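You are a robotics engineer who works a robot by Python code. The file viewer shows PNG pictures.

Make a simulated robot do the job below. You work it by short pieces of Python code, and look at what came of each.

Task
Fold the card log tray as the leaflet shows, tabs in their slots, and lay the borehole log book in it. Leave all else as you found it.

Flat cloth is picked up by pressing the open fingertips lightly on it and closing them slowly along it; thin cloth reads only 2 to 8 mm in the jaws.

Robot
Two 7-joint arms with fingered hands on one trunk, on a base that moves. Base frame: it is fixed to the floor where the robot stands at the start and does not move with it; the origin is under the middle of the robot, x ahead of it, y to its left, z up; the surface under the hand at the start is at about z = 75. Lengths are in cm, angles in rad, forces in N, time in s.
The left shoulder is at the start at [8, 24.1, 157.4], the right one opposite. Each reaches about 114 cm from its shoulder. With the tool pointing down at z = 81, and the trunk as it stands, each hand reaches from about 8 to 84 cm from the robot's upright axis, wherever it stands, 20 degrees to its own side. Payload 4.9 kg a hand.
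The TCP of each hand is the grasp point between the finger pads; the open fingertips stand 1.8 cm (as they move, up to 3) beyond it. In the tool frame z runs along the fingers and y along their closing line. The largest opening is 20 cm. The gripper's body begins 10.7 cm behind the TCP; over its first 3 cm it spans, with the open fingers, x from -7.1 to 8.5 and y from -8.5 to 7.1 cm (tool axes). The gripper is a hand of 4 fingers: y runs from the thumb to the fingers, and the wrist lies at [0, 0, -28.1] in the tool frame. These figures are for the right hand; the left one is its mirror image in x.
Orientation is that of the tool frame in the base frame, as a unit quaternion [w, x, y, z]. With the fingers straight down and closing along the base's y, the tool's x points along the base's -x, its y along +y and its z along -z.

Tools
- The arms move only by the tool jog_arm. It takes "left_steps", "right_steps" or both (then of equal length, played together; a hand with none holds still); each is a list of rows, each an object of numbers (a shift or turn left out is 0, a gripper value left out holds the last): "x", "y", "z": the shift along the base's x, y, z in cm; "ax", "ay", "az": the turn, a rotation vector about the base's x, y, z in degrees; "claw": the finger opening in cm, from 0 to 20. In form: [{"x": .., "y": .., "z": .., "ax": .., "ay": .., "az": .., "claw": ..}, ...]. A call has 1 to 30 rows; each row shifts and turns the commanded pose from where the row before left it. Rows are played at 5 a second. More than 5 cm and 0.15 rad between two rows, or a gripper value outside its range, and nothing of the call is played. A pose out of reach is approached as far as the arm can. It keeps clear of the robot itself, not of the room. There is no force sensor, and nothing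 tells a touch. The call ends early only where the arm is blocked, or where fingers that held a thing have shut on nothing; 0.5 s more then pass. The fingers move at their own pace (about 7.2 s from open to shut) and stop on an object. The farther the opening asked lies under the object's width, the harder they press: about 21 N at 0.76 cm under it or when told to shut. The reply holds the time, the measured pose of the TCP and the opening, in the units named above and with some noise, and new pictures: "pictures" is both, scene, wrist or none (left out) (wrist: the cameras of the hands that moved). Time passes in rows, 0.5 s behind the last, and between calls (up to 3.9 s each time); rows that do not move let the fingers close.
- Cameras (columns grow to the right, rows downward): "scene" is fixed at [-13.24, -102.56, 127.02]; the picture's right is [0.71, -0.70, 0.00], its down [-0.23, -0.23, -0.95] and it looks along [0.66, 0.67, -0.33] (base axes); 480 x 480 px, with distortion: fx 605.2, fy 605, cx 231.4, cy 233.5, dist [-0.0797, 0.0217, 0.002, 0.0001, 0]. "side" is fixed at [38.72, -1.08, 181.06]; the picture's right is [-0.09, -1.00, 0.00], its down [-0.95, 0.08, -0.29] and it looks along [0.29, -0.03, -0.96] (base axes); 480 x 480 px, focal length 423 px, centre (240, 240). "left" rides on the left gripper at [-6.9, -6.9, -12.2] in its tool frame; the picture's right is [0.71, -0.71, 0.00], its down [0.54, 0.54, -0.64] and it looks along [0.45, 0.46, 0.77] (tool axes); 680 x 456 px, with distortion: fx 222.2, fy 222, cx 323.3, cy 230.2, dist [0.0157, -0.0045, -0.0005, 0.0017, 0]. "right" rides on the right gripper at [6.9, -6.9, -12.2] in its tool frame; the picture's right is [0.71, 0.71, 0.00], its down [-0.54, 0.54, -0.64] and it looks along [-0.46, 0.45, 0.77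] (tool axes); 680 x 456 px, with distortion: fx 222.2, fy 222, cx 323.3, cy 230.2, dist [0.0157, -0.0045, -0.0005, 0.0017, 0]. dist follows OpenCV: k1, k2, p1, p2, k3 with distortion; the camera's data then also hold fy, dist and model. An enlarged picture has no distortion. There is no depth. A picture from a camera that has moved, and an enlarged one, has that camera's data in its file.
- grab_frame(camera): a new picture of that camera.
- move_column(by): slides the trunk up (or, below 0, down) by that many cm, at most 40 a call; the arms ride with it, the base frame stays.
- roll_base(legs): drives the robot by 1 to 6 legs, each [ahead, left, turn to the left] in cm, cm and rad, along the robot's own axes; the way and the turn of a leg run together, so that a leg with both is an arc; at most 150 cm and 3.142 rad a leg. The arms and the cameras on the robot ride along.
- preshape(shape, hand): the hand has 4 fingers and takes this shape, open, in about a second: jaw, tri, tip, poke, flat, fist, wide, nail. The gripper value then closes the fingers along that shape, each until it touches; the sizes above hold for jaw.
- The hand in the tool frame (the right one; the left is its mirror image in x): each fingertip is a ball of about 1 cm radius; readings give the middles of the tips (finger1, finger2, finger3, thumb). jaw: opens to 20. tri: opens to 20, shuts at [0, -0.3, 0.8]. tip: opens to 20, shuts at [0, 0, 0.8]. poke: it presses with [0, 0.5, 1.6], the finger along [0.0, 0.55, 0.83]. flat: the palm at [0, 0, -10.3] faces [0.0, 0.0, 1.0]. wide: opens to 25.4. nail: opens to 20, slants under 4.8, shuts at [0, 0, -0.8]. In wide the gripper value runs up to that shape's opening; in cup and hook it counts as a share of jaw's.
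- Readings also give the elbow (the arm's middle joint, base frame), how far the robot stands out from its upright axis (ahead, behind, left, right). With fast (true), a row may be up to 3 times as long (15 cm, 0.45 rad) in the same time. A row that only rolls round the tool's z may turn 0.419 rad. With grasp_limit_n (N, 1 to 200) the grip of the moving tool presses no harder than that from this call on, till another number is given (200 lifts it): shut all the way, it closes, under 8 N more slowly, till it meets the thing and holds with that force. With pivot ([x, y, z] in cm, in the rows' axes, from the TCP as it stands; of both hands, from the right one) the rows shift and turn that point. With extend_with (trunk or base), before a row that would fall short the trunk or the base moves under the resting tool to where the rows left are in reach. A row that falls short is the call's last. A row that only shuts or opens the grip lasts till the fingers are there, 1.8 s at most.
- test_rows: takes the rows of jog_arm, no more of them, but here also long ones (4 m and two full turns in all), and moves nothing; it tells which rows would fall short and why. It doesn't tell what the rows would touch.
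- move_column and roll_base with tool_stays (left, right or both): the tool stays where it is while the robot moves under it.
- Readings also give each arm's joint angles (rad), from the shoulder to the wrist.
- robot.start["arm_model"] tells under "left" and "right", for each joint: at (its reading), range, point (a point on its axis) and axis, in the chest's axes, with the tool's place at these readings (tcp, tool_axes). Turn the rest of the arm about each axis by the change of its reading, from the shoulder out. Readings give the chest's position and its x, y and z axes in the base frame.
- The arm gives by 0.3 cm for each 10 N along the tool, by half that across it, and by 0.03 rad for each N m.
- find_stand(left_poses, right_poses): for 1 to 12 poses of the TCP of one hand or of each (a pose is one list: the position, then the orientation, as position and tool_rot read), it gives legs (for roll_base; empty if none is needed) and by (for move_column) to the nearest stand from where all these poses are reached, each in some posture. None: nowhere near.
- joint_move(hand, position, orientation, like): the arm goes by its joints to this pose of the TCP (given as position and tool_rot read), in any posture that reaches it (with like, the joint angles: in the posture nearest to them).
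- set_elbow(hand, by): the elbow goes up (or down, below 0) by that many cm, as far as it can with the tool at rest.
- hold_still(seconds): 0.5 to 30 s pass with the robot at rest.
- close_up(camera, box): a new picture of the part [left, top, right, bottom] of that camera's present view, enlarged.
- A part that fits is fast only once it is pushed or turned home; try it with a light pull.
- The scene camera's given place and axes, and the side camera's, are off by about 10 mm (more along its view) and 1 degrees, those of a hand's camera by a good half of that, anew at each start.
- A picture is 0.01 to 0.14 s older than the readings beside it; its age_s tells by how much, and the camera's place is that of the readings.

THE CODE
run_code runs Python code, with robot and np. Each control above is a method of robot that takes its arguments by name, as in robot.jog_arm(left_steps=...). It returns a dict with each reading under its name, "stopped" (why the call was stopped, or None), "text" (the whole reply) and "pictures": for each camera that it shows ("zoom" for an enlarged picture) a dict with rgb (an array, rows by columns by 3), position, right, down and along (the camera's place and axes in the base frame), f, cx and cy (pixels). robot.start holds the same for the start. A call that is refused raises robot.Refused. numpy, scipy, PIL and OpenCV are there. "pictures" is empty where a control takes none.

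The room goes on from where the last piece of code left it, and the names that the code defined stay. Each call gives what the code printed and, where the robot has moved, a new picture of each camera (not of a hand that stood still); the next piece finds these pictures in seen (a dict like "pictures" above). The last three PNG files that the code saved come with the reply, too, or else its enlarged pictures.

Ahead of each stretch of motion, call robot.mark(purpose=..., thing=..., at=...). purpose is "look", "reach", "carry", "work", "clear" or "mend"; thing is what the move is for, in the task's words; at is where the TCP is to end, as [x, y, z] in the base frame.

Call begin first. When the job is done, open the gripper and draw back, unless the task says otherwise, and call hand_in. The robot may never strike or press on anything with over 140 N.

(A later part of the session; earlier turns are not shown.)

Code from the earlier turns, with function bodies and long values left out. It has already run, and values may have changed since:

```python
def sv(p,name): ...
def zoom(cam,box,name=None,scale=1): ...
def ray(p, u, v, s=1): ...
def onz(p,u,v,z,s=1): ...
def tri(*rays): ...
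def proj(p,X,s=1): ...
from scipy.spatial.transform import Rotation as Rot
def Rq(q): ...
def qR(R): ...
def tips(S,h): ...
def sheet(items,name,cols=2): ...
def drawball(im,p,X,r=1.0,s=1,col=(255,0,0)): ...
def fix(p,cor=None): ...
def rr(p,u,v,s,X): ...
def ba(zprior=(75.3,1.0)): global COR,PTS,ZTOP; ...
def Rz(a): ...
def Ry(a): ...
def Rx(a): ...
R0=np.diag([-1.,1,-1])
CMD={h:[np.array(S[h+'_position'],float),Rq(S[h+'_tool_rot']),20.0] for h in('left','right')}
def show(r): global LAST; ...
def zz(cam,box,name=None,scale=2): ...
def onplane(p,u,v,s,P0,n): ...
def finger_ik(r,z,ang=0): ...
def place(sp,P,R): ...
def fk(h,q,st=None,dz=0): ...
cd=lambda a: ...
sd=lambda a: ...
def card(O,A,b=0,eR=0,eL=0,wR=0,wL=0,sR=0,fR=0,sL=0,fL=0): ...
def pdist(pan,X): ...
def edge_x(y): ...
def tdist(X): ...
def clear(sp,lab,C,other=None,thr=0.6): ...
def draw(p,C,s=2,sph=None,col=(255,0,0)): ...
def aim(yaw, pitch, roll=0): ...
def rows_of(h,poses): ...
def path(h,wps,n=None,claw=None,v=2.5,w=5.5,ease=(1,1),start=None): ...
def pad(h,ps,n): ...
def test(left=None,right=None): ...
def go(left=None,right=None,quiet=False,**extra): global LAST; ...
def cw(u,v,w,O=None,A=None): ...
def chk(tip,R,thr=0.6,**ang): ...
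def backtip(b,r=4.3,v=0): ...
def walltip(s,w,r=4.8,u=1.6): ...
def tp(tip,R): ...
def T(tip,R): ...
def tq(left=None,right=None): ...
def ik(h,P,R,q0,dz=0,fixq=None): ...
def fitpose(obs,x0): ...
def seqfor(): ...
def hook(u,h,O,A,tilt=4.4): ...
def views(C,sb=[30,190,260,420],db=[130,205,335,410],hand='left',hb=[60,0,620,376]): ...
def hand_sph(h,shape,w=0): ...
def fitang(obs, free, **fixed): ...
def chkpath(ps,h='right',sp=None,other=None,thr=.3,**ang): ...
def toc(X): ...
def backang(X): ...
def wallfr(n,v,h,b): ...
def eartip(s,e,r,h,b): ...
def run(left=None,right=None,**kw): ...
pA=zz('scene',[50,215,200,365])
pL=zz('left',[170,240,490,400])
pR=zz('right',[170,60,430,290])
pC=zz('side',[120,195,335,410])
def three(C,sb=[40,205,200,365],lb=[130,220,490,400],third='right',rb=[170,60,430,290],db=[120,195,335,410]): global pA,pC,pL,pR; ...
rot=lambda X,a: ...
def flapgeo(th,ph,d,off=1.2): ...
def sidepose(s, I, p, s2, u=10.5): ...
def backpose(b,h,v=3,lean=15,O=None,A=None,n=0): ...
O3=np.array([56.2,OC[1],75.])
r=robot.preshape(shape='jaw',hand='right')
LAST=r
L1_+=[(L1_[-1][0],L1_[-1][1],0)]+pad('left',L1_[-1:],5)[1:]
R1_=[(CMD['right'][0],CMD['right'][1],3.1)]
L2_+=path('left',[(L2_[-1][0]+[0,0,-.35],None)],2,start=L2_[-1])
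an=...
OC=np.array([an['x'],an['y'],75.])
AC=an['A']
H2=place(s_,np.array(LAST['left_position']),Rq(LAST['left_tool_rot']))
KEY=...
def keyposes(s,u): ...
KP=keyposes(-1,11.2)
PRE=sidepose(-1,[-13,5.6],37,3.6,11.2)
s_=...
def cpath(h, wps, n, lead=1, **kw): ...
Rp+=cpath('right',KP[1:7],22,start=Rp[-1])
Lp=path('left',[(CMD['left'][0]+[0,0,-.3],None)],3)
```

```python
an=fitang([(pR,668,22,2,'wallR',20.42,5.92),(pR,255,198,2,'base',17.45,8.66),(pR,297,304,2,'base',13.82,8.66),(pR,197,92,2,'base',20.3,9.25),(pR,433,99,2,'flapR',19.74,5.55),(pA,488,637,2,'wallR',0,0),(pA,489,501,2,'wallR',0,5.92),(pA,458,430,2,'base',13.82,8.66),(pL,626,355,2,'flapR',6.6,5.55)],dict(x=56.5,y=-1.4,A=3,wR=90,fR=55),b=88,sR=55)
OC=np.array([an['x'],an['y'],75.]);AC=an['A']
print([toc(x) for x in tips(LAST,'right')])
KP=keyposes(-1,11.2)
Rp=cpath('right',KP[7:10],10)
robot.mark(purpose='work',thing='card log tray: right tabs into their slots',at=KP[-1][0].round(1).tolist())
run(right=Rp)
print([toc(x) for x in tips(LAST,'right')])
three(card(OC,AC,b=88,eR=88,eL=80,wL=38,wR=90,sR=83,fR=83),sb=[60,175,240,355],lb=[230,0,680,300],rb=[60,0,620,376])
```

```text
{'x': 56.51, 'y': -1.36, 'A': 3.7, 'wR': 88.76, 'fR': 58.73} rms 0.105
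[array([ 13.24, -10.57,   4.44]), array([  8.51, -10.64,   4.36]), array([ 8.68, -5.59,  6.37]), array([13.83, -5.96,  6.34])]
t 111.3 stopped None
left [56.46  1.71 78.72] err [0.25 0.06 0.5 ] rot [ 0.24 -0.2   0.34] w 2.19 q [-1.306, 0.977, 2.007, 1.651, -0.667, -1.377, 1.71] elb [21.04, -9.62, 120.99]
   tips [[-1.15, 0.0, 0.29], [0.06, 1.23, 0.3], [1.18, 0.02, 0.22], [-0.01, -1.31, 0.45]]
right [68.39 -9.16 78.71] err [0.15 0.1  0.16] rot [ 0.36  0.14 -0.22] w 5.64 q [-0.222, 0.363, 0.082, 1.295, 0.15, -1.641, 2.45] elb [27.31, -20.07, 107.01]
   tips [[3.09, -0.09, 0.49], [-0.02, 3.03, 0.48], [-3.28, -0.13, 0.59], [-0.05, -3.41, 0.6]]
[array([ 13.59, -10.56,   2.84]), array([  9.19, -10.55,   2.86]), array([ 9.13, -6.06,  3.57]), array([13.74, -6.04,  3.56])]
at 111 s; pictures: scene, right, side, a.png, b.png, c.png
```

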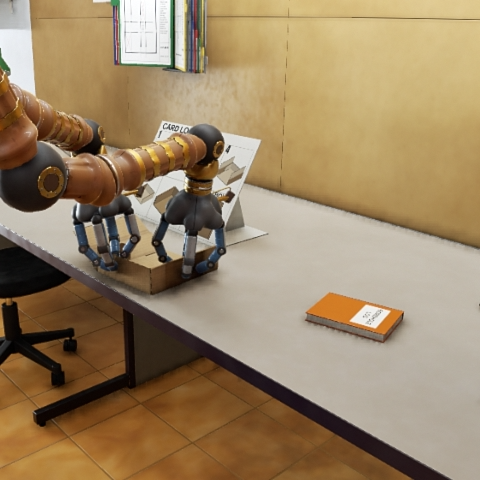

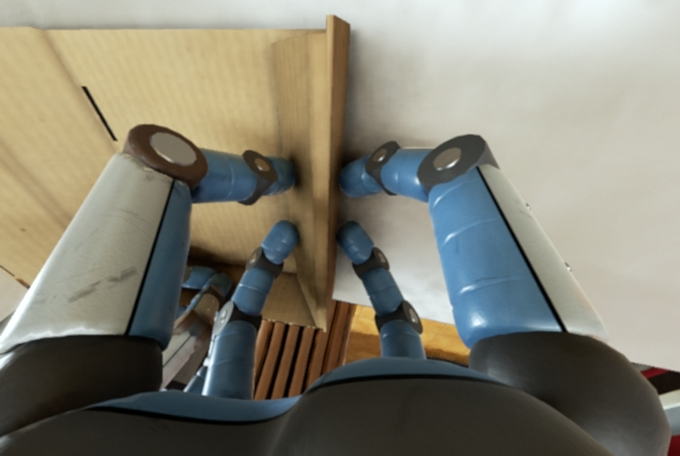

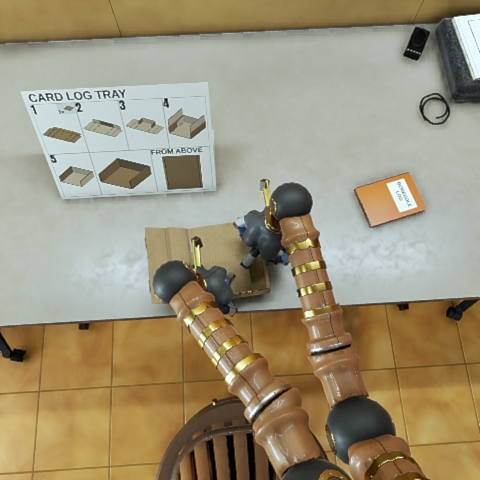

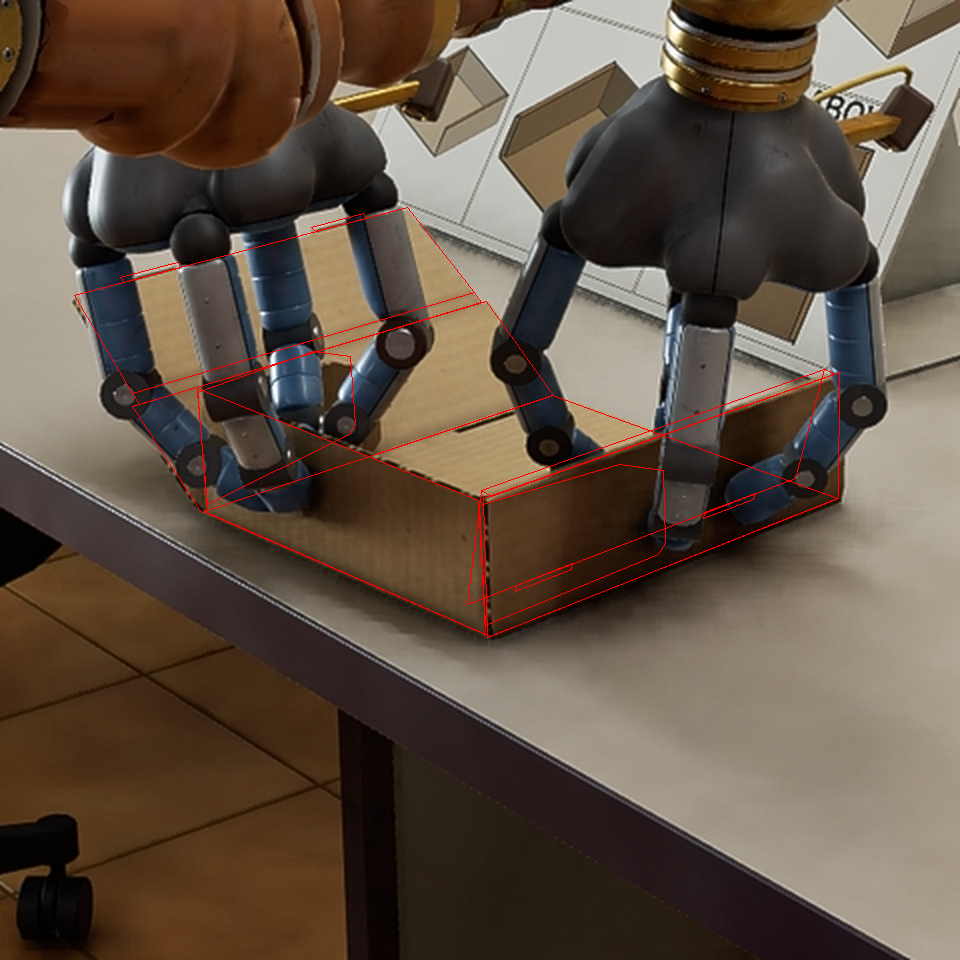

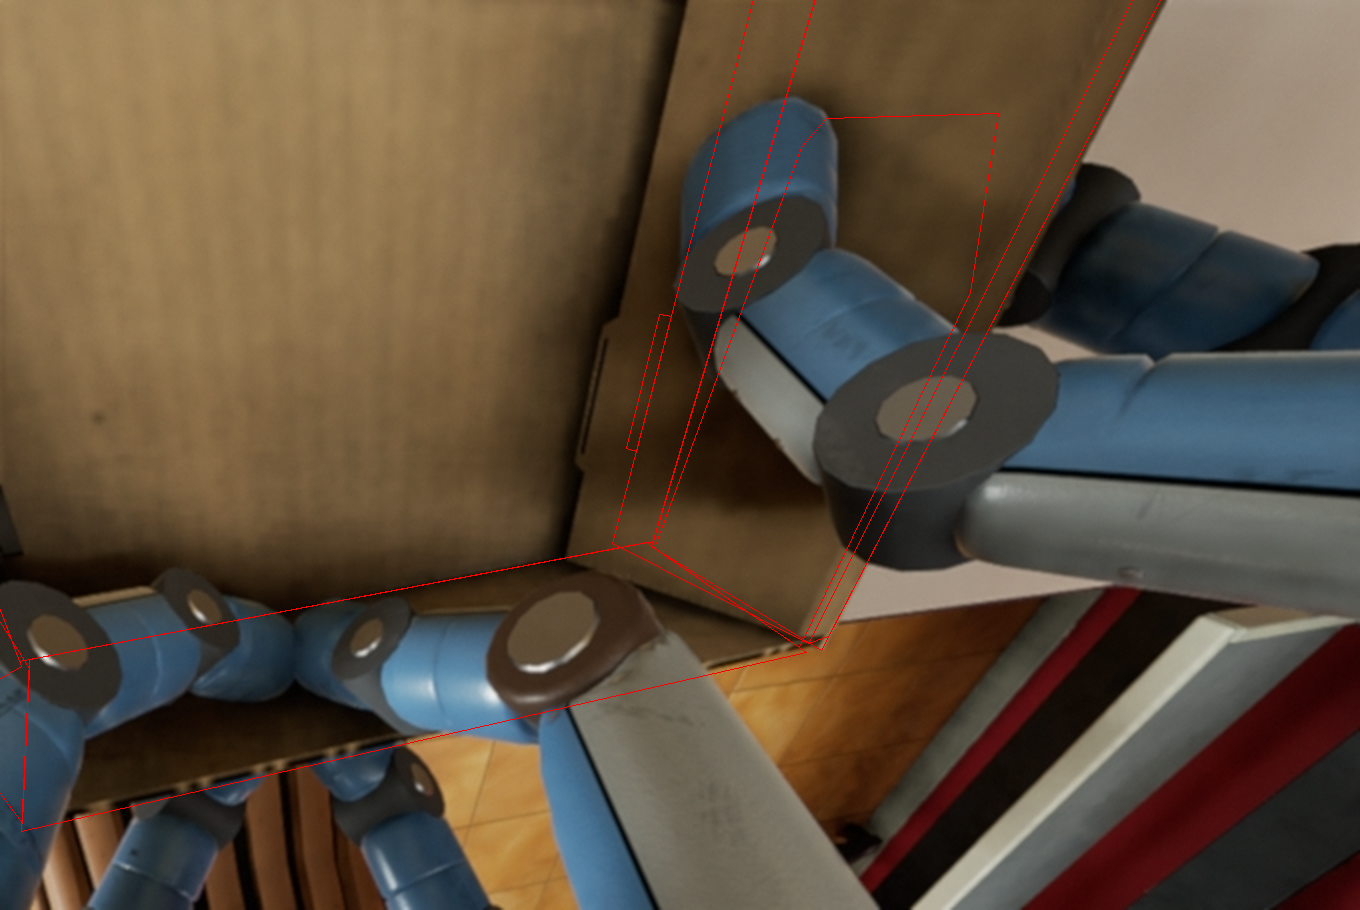

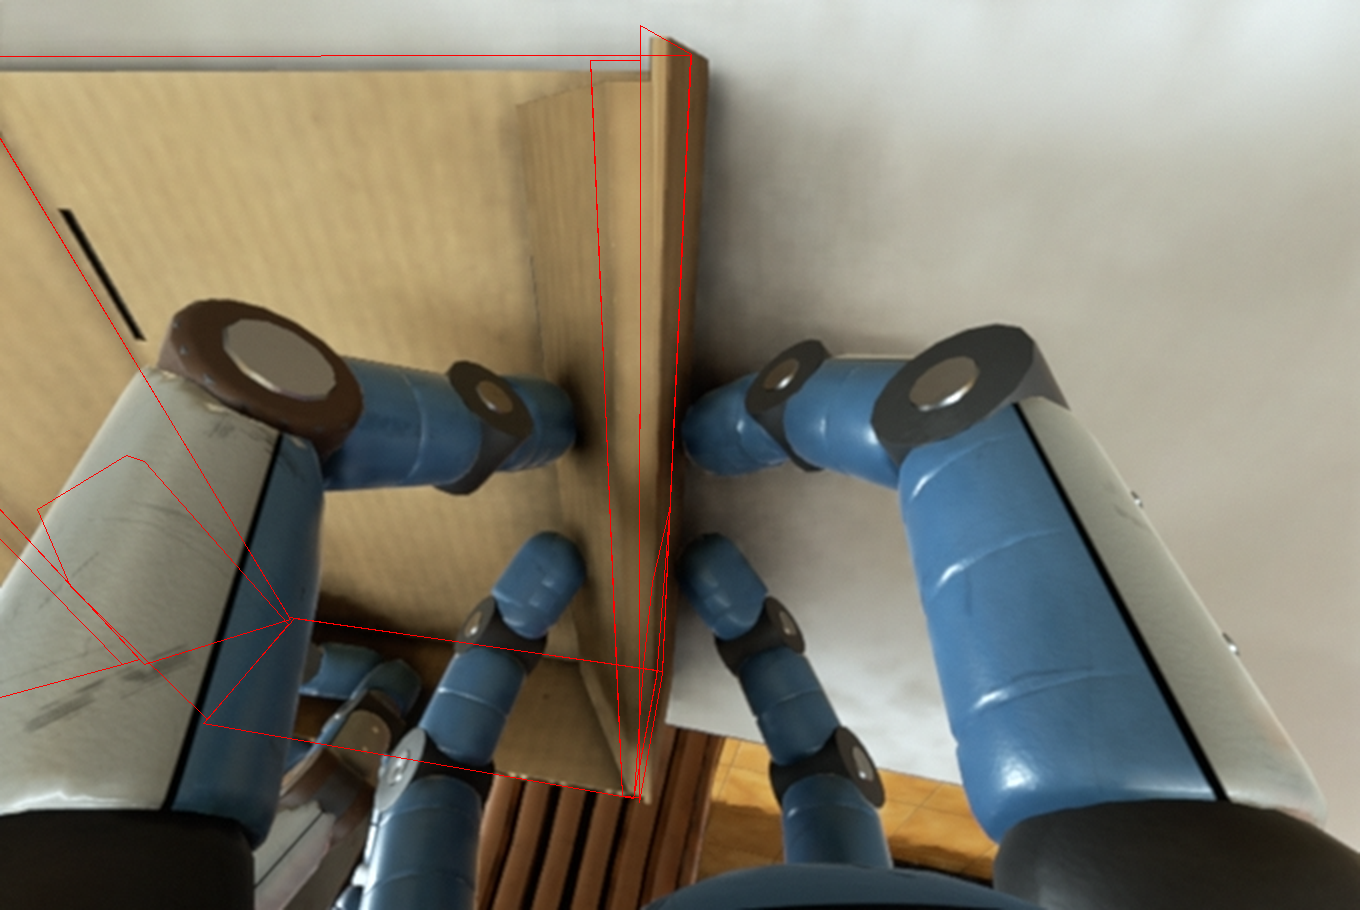

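```python
Pm=(CMD['right'][0]+KP[-1][0])/2
Rp=path('right',[(Pm,KP[-1][1])],4,claw=0)
run(right=pad('right',Rp,6))
print([toc(x) for x in tips(LAST,'right')])
three(card(OC,AC,b=88,eR=90,eL=80,wL=38,wR=90,sR=90,fR=90),sb=[60,175,240,355],lb=[230,0,680,300],rb=[60,0,620,376])
```

```text
t 113.0 stopped None
left [56.34  1.64 78.69] err [ 0.13 -0.01  0.47] rot [ 0.25 -0.22  0.19] w 2.19 q [-1.307, 0.977, 2.007, 1.651, -0.665, -1.377, 1.709] elb [20.9, -9.91, 120.94]
   tips [[-1.15, 0.0, 0.29], [0.06, 1.23, 0.3], [1.18, 0.02, 0.22], [-0.01, -1.31, 0.45]]
right [68.31 -9.58 78.38] err [ 0.05 -0.15 -0.02] rot [ 0.23 -0.17 -0.16] w 4.52 q [-0.225, 0.361, 0.073, 1.295, 0.117, -1.637, 2.459] elb [27.27, -20.1, 107.31]
   tips [[2.16, 0.2, 0.25], [0.09, 2.17, 0.33], [-2.38, -0.31, 0.37], [0.0, -2.52, 0.51]]
[array([ 12.63, -10.58,   2.9 ]), array([  9.77, -10.49,   2.82]), array([ 9.79, -7.02,  3.28]), array([13.03, -7.13,  3.14])]
at 113 s; pictures: scene, right, side, a.png, b.png, c.png
```

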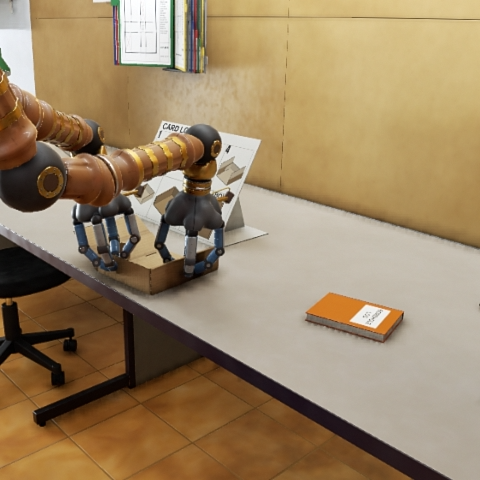

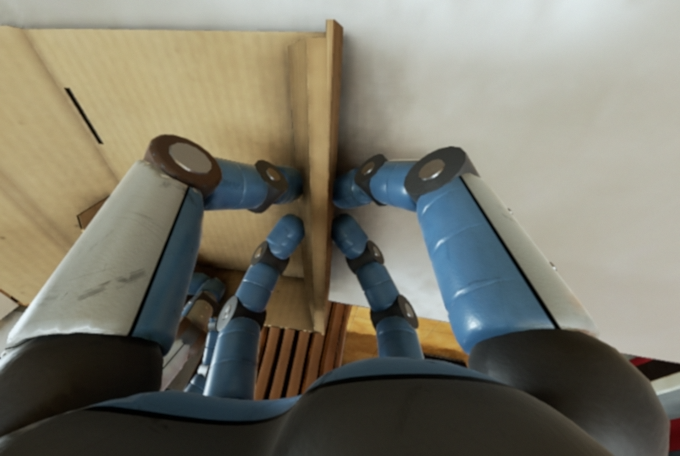

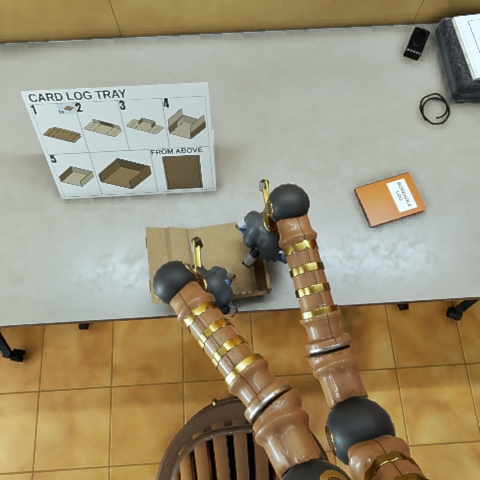

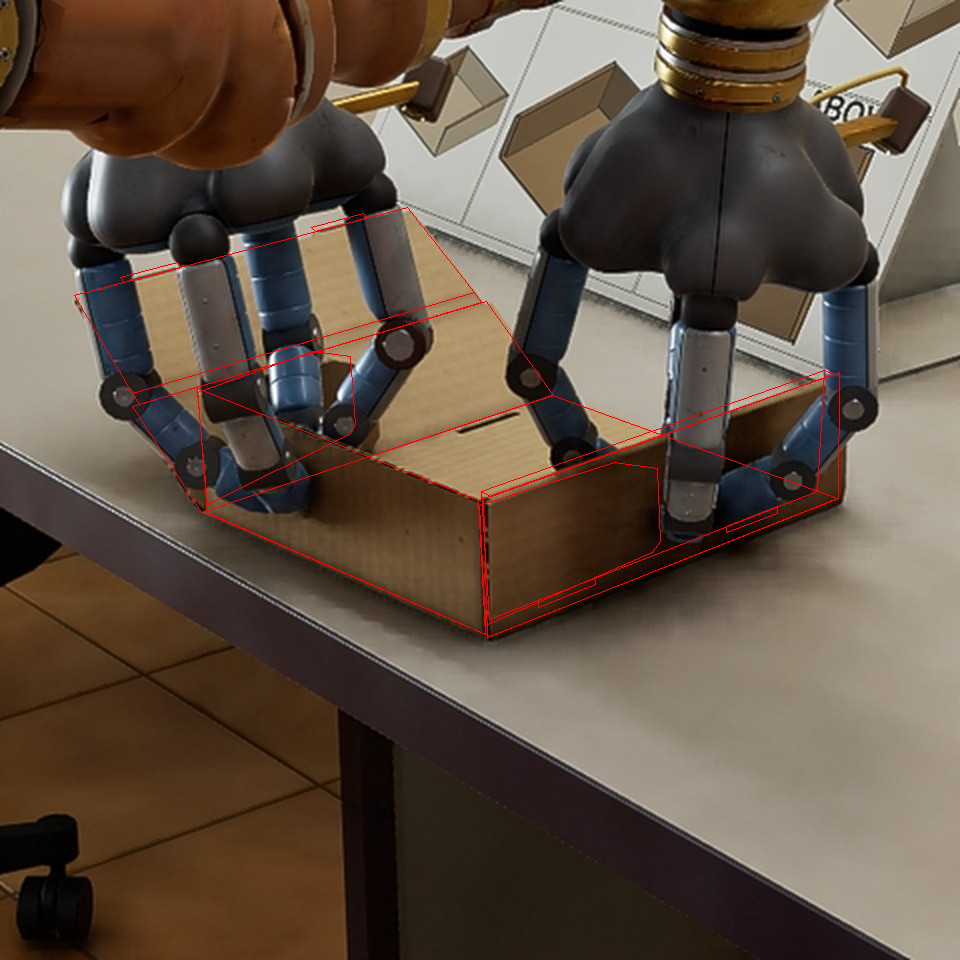

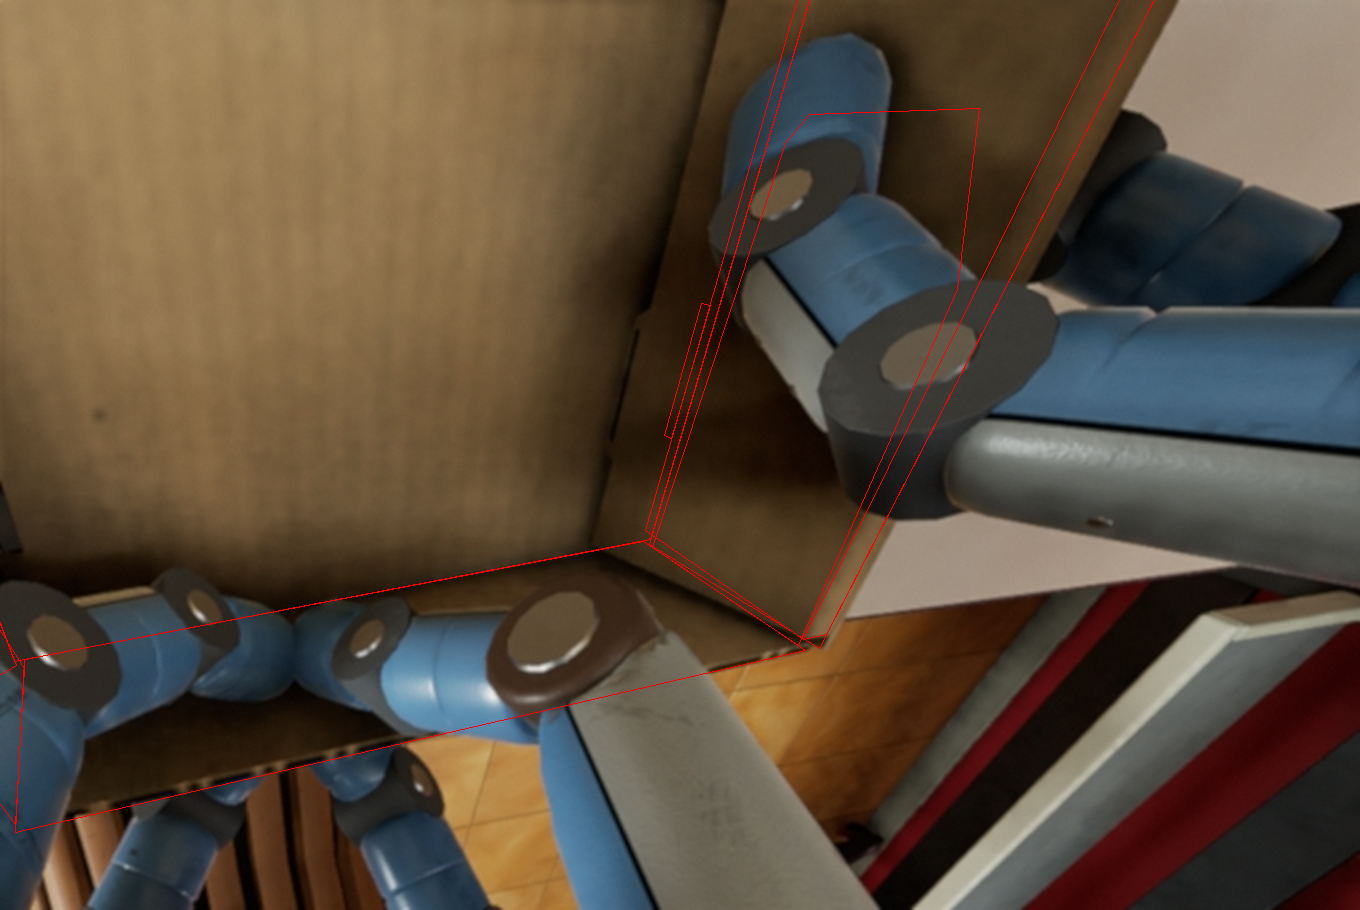

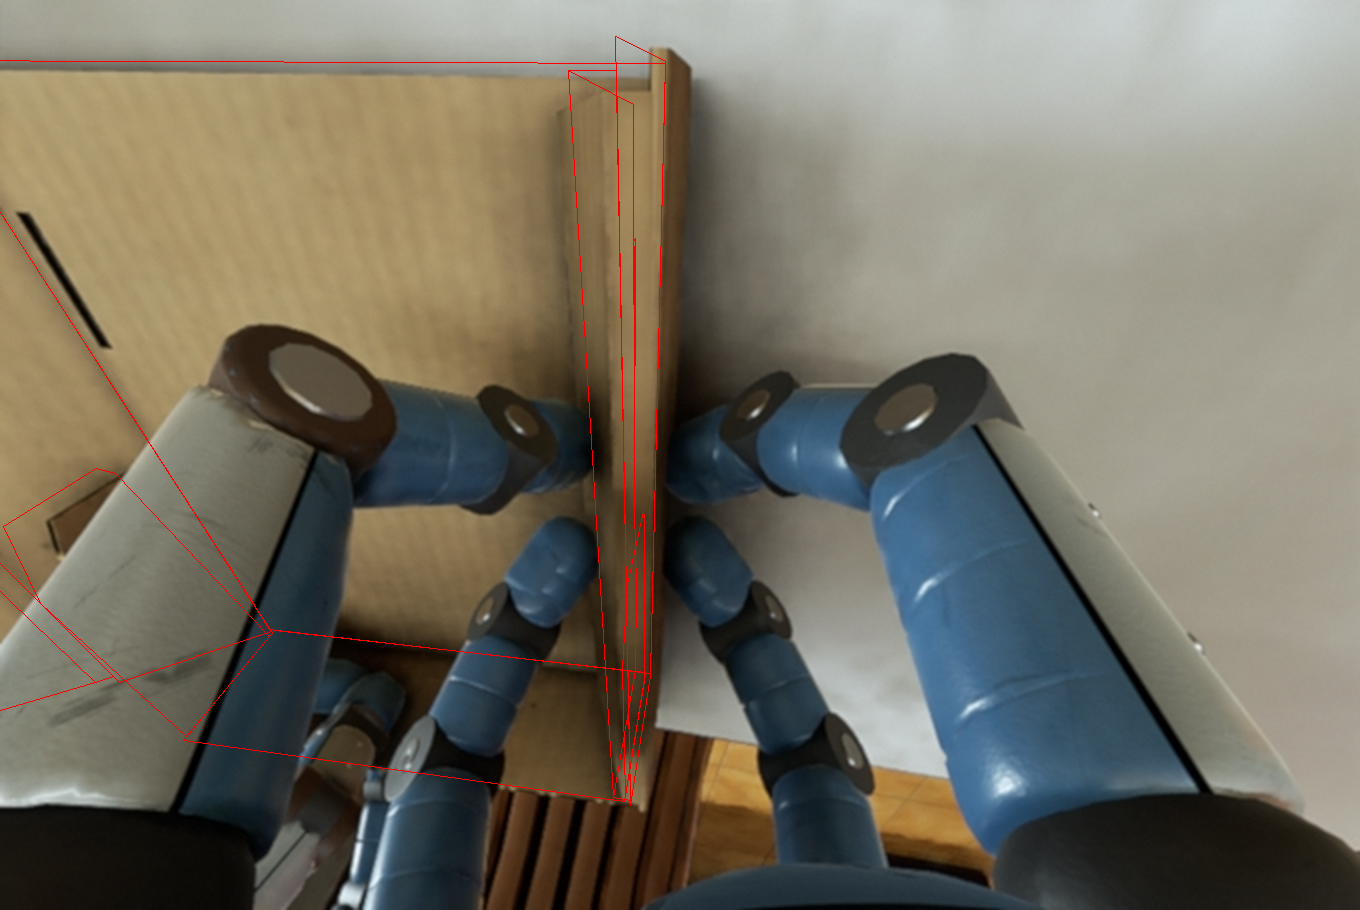

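```python
r=robot.hold_still(seconds=1.5); show(r)
print([toc(x) for x in tips(LAST,'right')])
three(None,sb=[130,220,230,320],lb=[380,40,620,240],rb=[240,0,400,180])
```

```text
t 114.5 stopped None
left [56.32  1.61 78.68] err [ 0.11 -0.04  0.46] rot [ 0.25 -0.22  0.19] w 2.22 q [-1.307, 0.977, 2.007, 1.651, -0.665, -1.377, 1.709] elb [20.9, -9.91, 120.94]
   tips [[-1.15, 0.0, 0.29], [0.06, 1.23, 0.3], [1.18, 0.02, 0.22], [-0.01, -1.31, 0.45]]
right [68.37 -9.66 78.48] err [ 0.11 -0.23  0.08] rot [ 0.16 -0.02 -0.15] w 4.55 q [-0.223, 0.361, 0.073, 1.293, 0.117, -1.635, 2.457] elb [27.2, -19.93, 107.08]
   tips [[1.89, 0.51, 0.12], [0.39, 1.87, 0.22], [-2.13, -0.63, 0.11], [-0.03, -2.47, 0.47]]
[array([ 12.27, -10.71,   3.12]), array([ 10.25, -10.6 ,   3.03]), array([10.24, -7.1 ,  3.65]), array([13.03, -7.24,  3.27])]
at 114 s; pictures: scene, side, a.png, b.png, c.png
```

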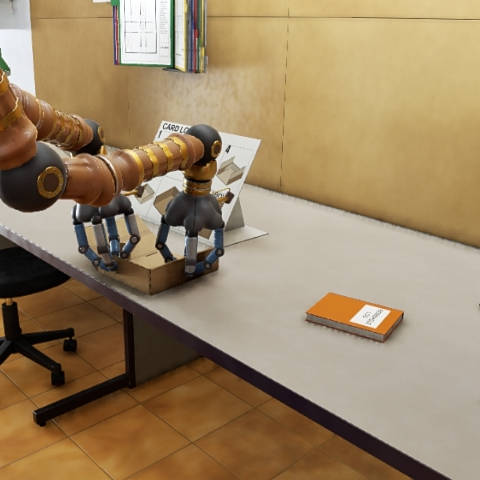

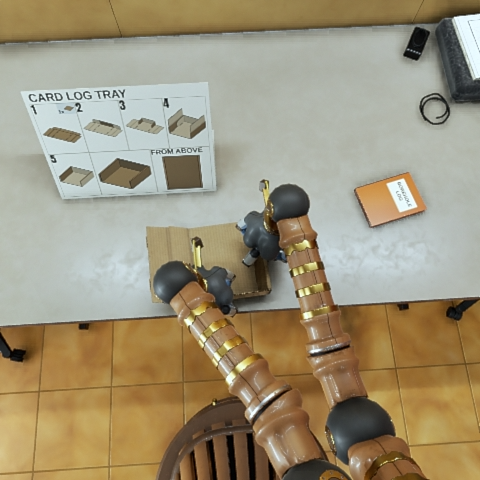

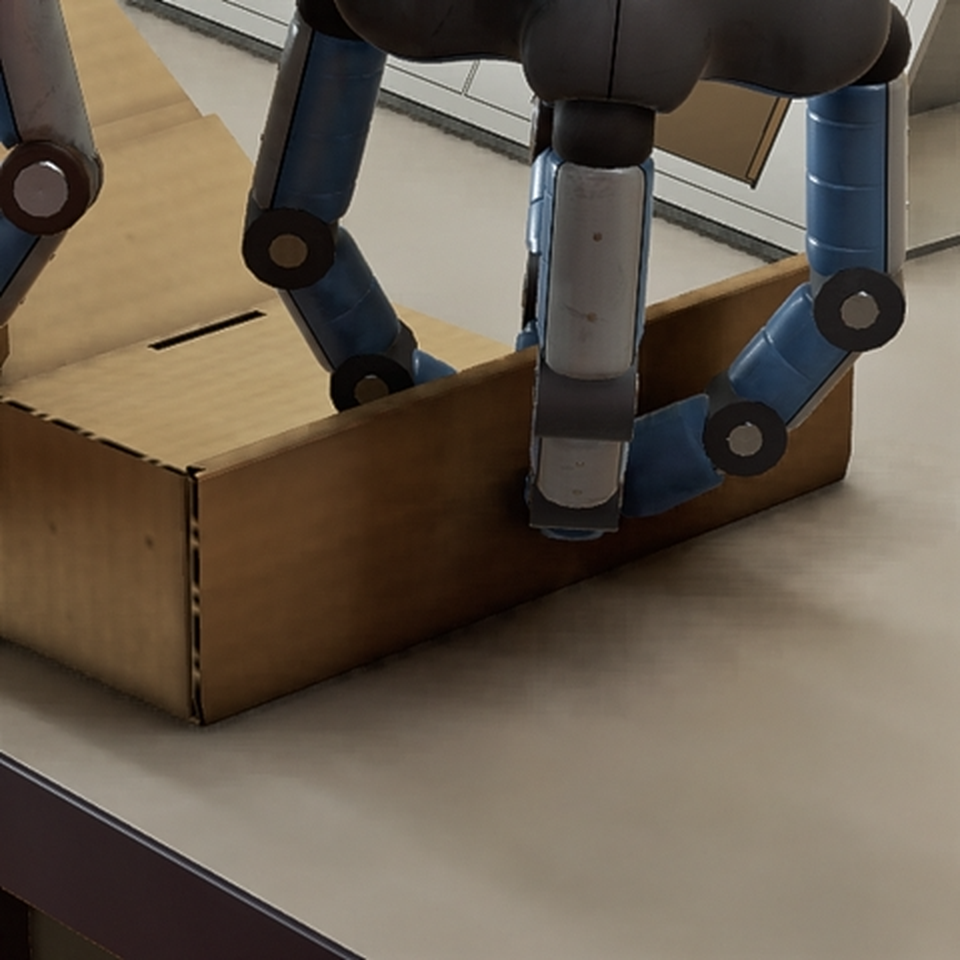

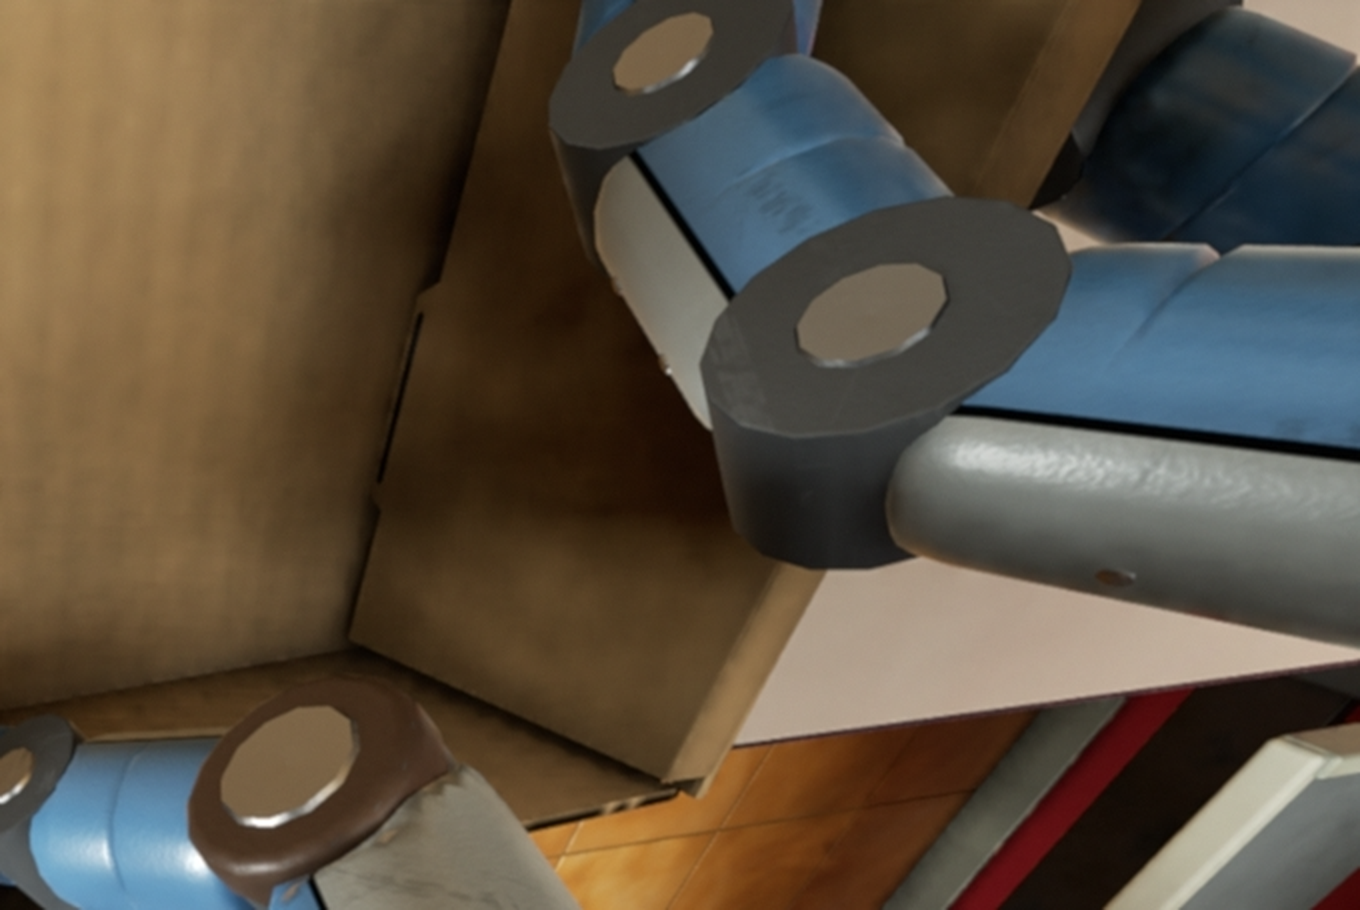

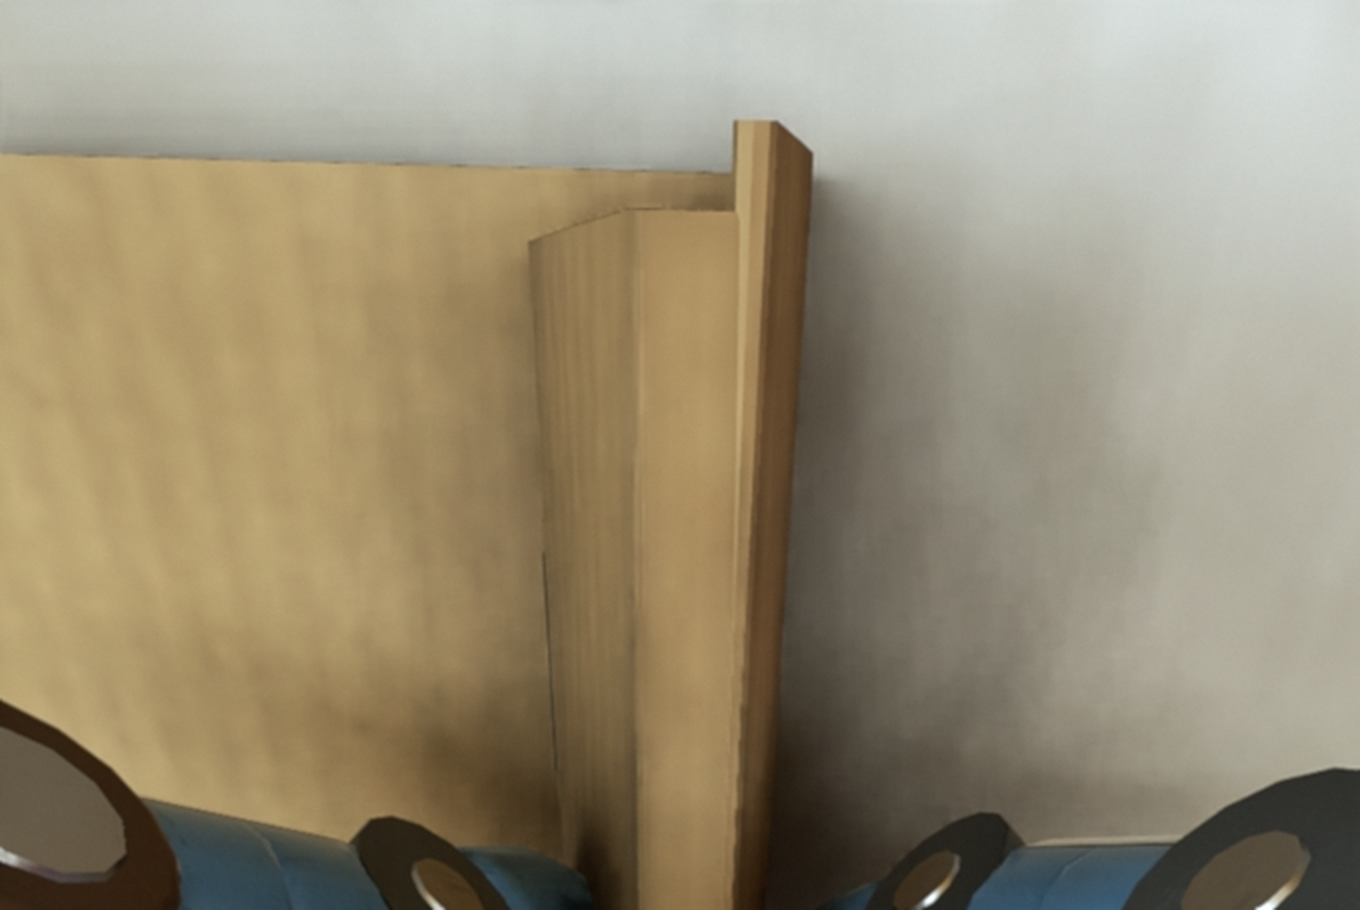

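```python
def pinchpose(s,xc,zc,p,u):
    R=Rz(AC)@Rx(-s*(90-p))@(Rz(135) if s<0 else Rz(45))@R0
    return (cw(u,s*(9.25-xc),zc)-R[:,2]*.8,R)
print(toc(CMD['right'][0]+CMD['right'][1][:,2]*.8))
Rp=[(CMD['right'][0],CMD['right'][1],5.0)]
Rp+=path('right',[pinchpose(-1,.7,1.55,87,10.8)],5)
run(right=Rp); print([toc(x) for x in tips(LAST,'right')])
Rp=[(CMD['right'][0],CMD['right'][1],0)]+path('right',[pinchpose(-1,.5,1.25,87,10.8)],5)
run(right=Rp); print([toc(x) for x in tips(LAST,'right')])
three(None,sb=[130,220,230,320],lb=[380,40,620,240],rb=[220,0,420,260])
```

```text
[11.2  -8.7   2.61]
t 116.6 stopped None
left [56.31  1.61 78.68] err [ 0.1  -0.04  0.46] rot [ 0.25 -0.22  0.19] w 2.22 q [-1.306, 0.977, 2.007, 1.649, -0.665, -1.377, 1.709] elb [21.15, -9.86, 121.07]
   tips [[-1.15, 0.0, 0.29], [0.06, 1.23, 0.3], [1.18, 0.02, 0.22], [0.03, -1.16, 0.42]]
right [68.19 -9.45 77.59] err [ 0.35 -0.21  0.24] rot [ 0.27 -0.33  0.29] w 5.0 q [-0.213, 0.363, -0.005, 1.278, 0.054, -1.625, 2.51] elb [27.33, -20.15, 107.26]
   tips [[2.24, 0.51, 0.15], [0.45, 2.21, 0.28], [-2.3, -0.74, 0.14], [-0.03, -2.82, 0.42]]
[array([ 12.37, -10.75,   2.34]), array([  9.9, -10.7,   2.2]), array([10.02, -6.68,  2.57]), array([13.1 , -6.78,  2.3 ])]
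t 118.5 stopped None
left [56.3   1.6  78.68] err [ 0.09 -0.05  0.46] rot [ 0.19 -0.36  0.21] w 2.22 q [-1.307, 0.977, 2.007, 1.649, -0.665, -1.375, 1.71] elb [21.02, -9.5, 121.16]
   tips [[-1.15, 0.0, 0.29], [0.06, 1.23, 0.3], [1.18, 0.02, 0.22], [0.03, -1.16, 0.42]]
right [68.13 -9.51 77.49] err [ 0.28 -0.07  0.44] rot [ 0.6  -0.09  0.29] w 4.57 q [-0.211, 0.363, -0.002, 1.272, 0.061, -1.623, 2.503] elb [27.23, -19.95, 107.04]
   tips [[2.12, 0.51, 0.28], [0.41, 1.98, 0.28], [-2.17, -0.62, 0.33], [-0.04, -2.58, 0.4]]
[array([ 12.22, -10.72,   2.1 ]), array([  9.97, -10.56,   2.1 ]), array([ 9.96, -6.9 ,  2.28]), array([12.86, -7.  ,  2.21])]
at 118 s; pictures: scene, right, side, a.png, b.png, c.png
```

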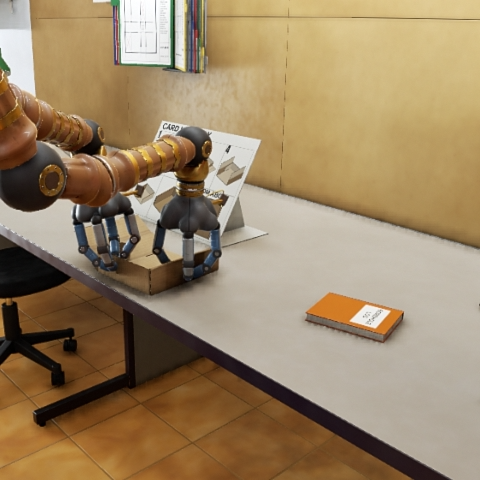

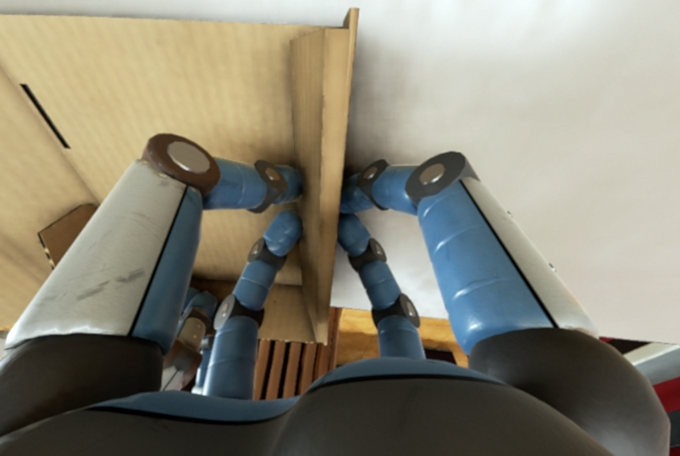

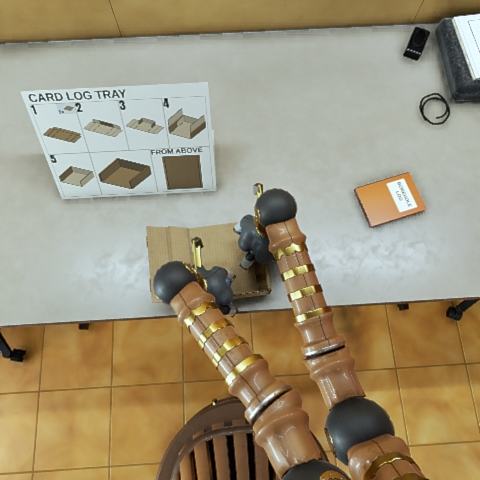

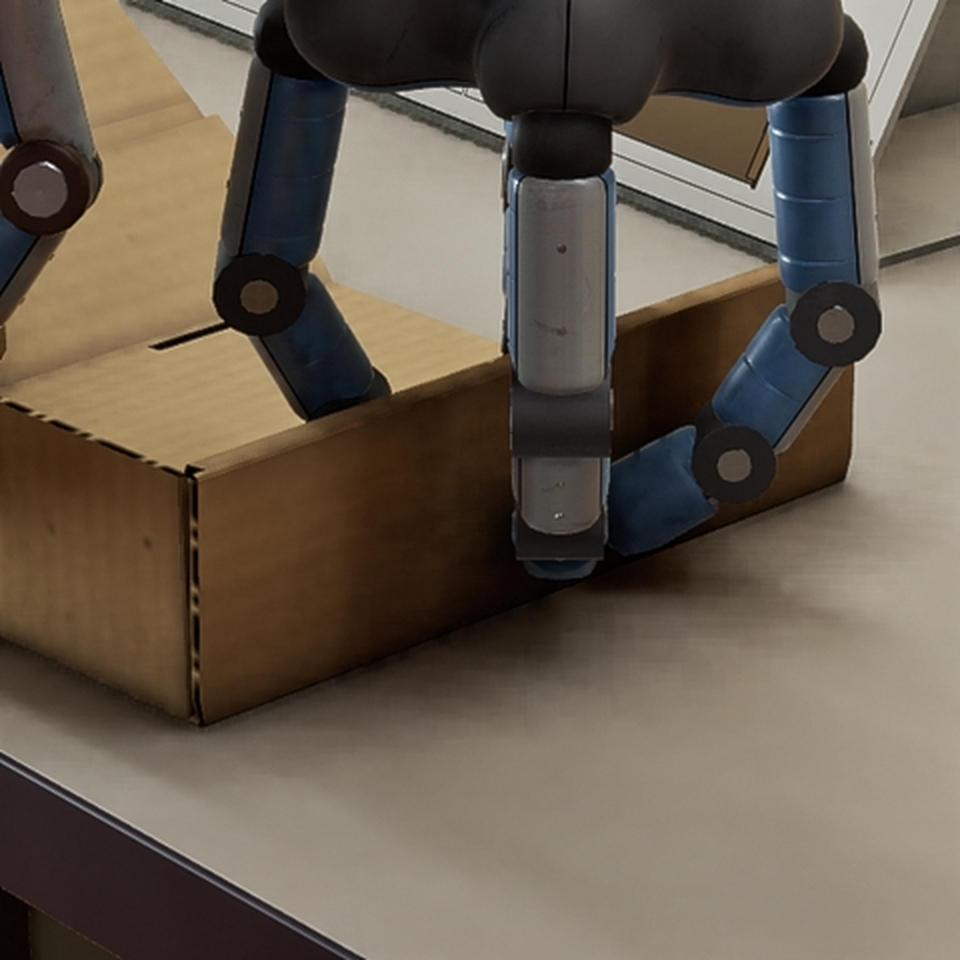

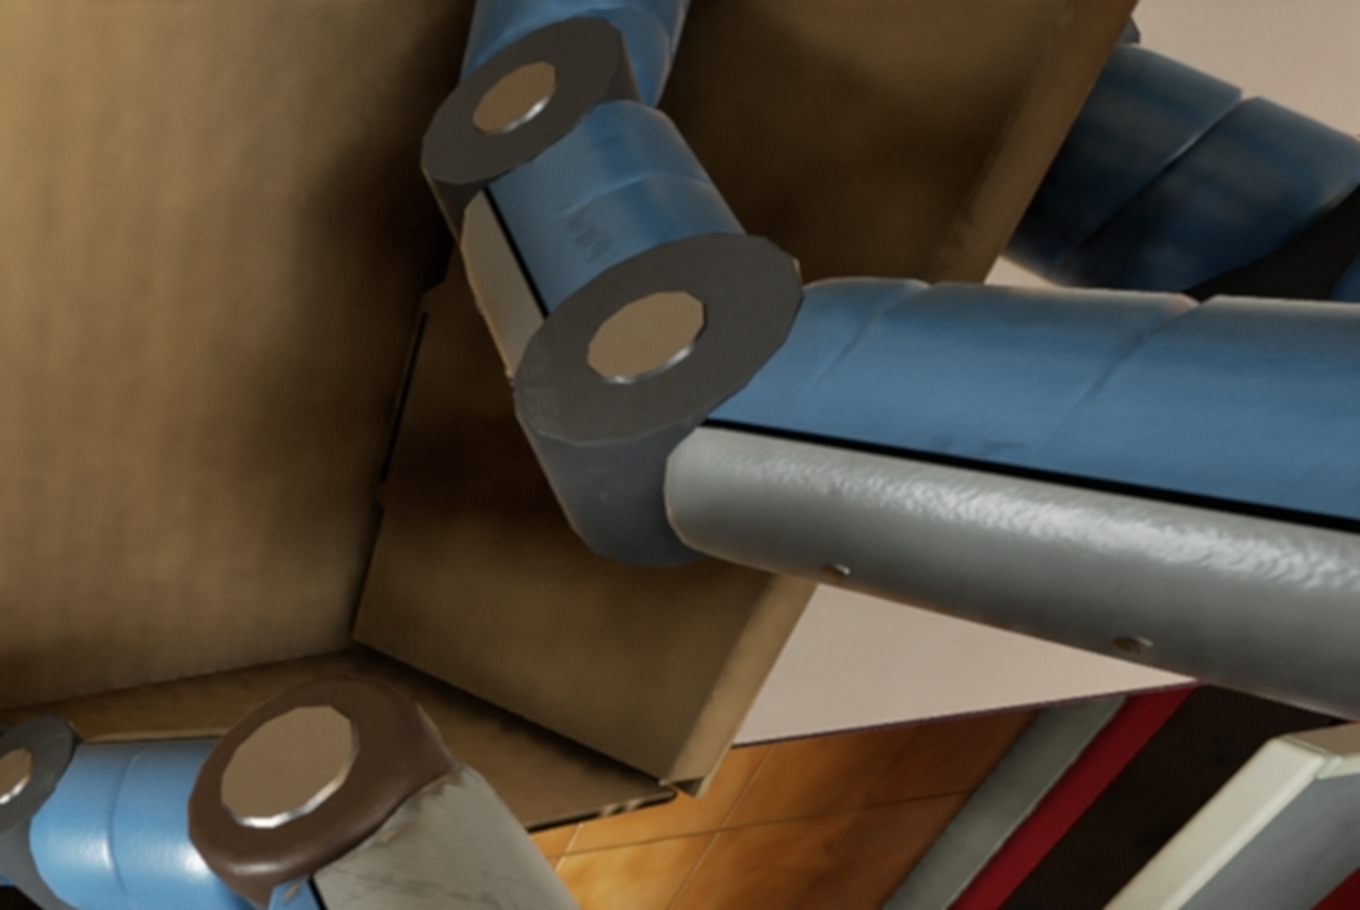

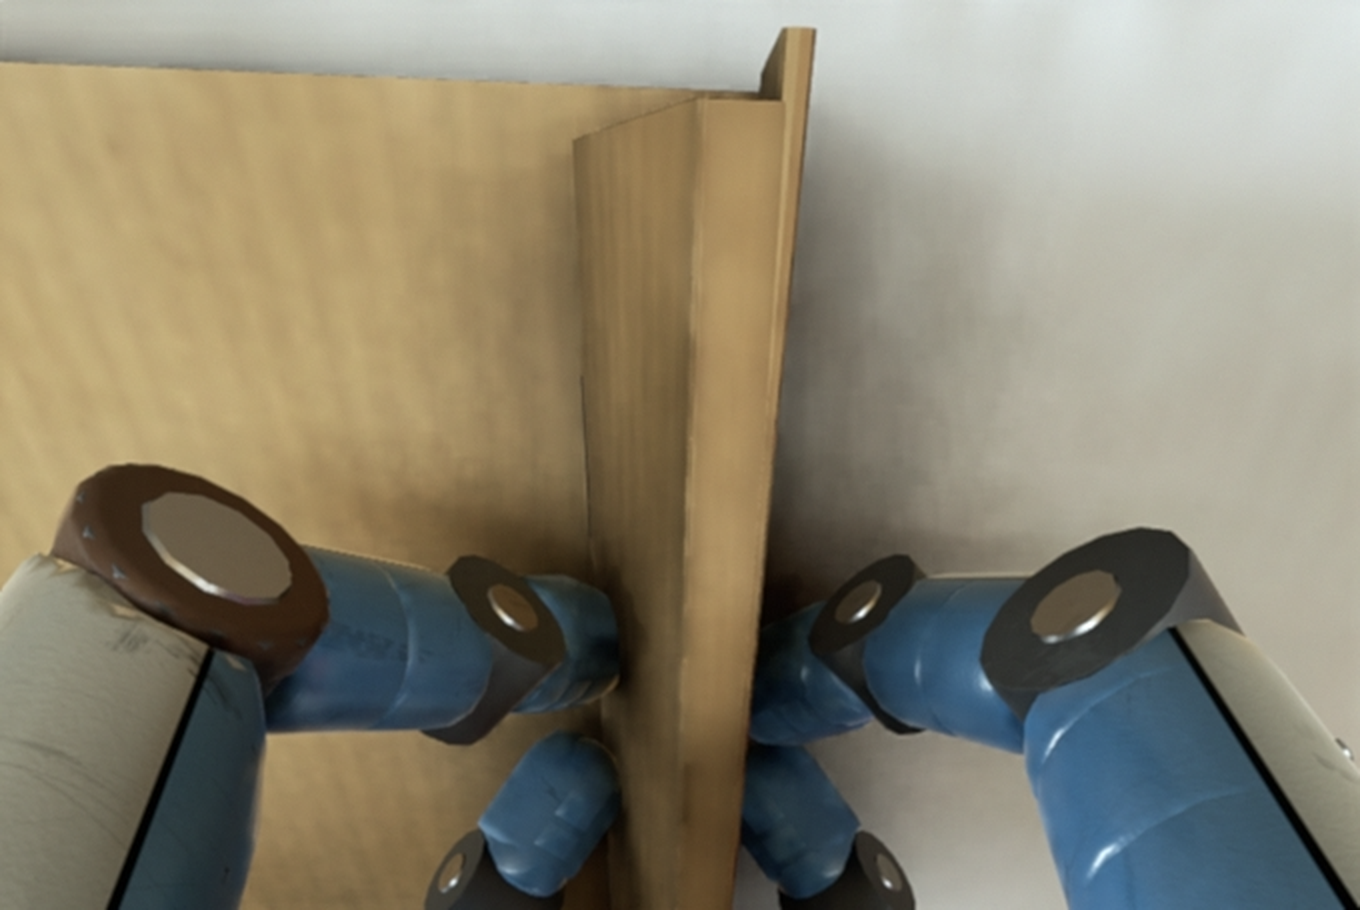

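```python
def turned(h,piv,axis,a,shift=(0,0,0)):
    Q=Rot.from_rotvec(np.radians(a)*np.asarray(axis,float)).as_matrix()
    return (piv+Q@(CMD[h][0]-piv)+np.array(shift,float),Q@CMD[h][1])
Uax=Rz(AC)[:,0]
Rp=path('right',[turned('right',cw(11,-10.4,1.7),Uax,14,(0,0,.3))],7)
run(right=Rp); print([toc(x) for x in tips(LAST,'right')])
three(None,sb=[130,220,230,320],lb=[380,40,620,240],rb=[220,0,420,260])
```

```text
t 120.4 stopped None
left [56.24  1.7  78.7 ] err [0.03 0.05 0.48] rot [ 0.29 -0.34  0.1 ] w 2.18 q [-1.309, 0.977, 2.009, 1.655, -0.665, -1.377, 1.707] elb [20.98, -9.76, 121.01]
   tips [[-1.15, 0.0, 0.29], [0.06, 1.23, 0.3], [1.15, 0.06, 0.34], [0.03, -1.16, 0.42]]
right [68.02 -9.84 77.52] err [ 0.16 -0.27 -0.21] rot [-0.88 -0.17  0.13] w 4.47 q [-0.162, 0.347, 0.075, 1.276, 0.255, -1.609, 2.391] elb [27.01, -21.31, 107.09]
   tips [[1.81, 0.59, 0.08], [0.46, 1.77, 0.06], [-1.94, -0.62, 0.22], [-0.04, -2.58, 0.4]]
[array([ 11.81, -10.81,   1.97]), array([ 10.02, -10.71,   2.02]), array([10.  , -7.41,  2.81]), array([12.73, -7.31,  2.65])]
at 120 s; pictures: scene, right, side, a.png, b.png, c.png
```

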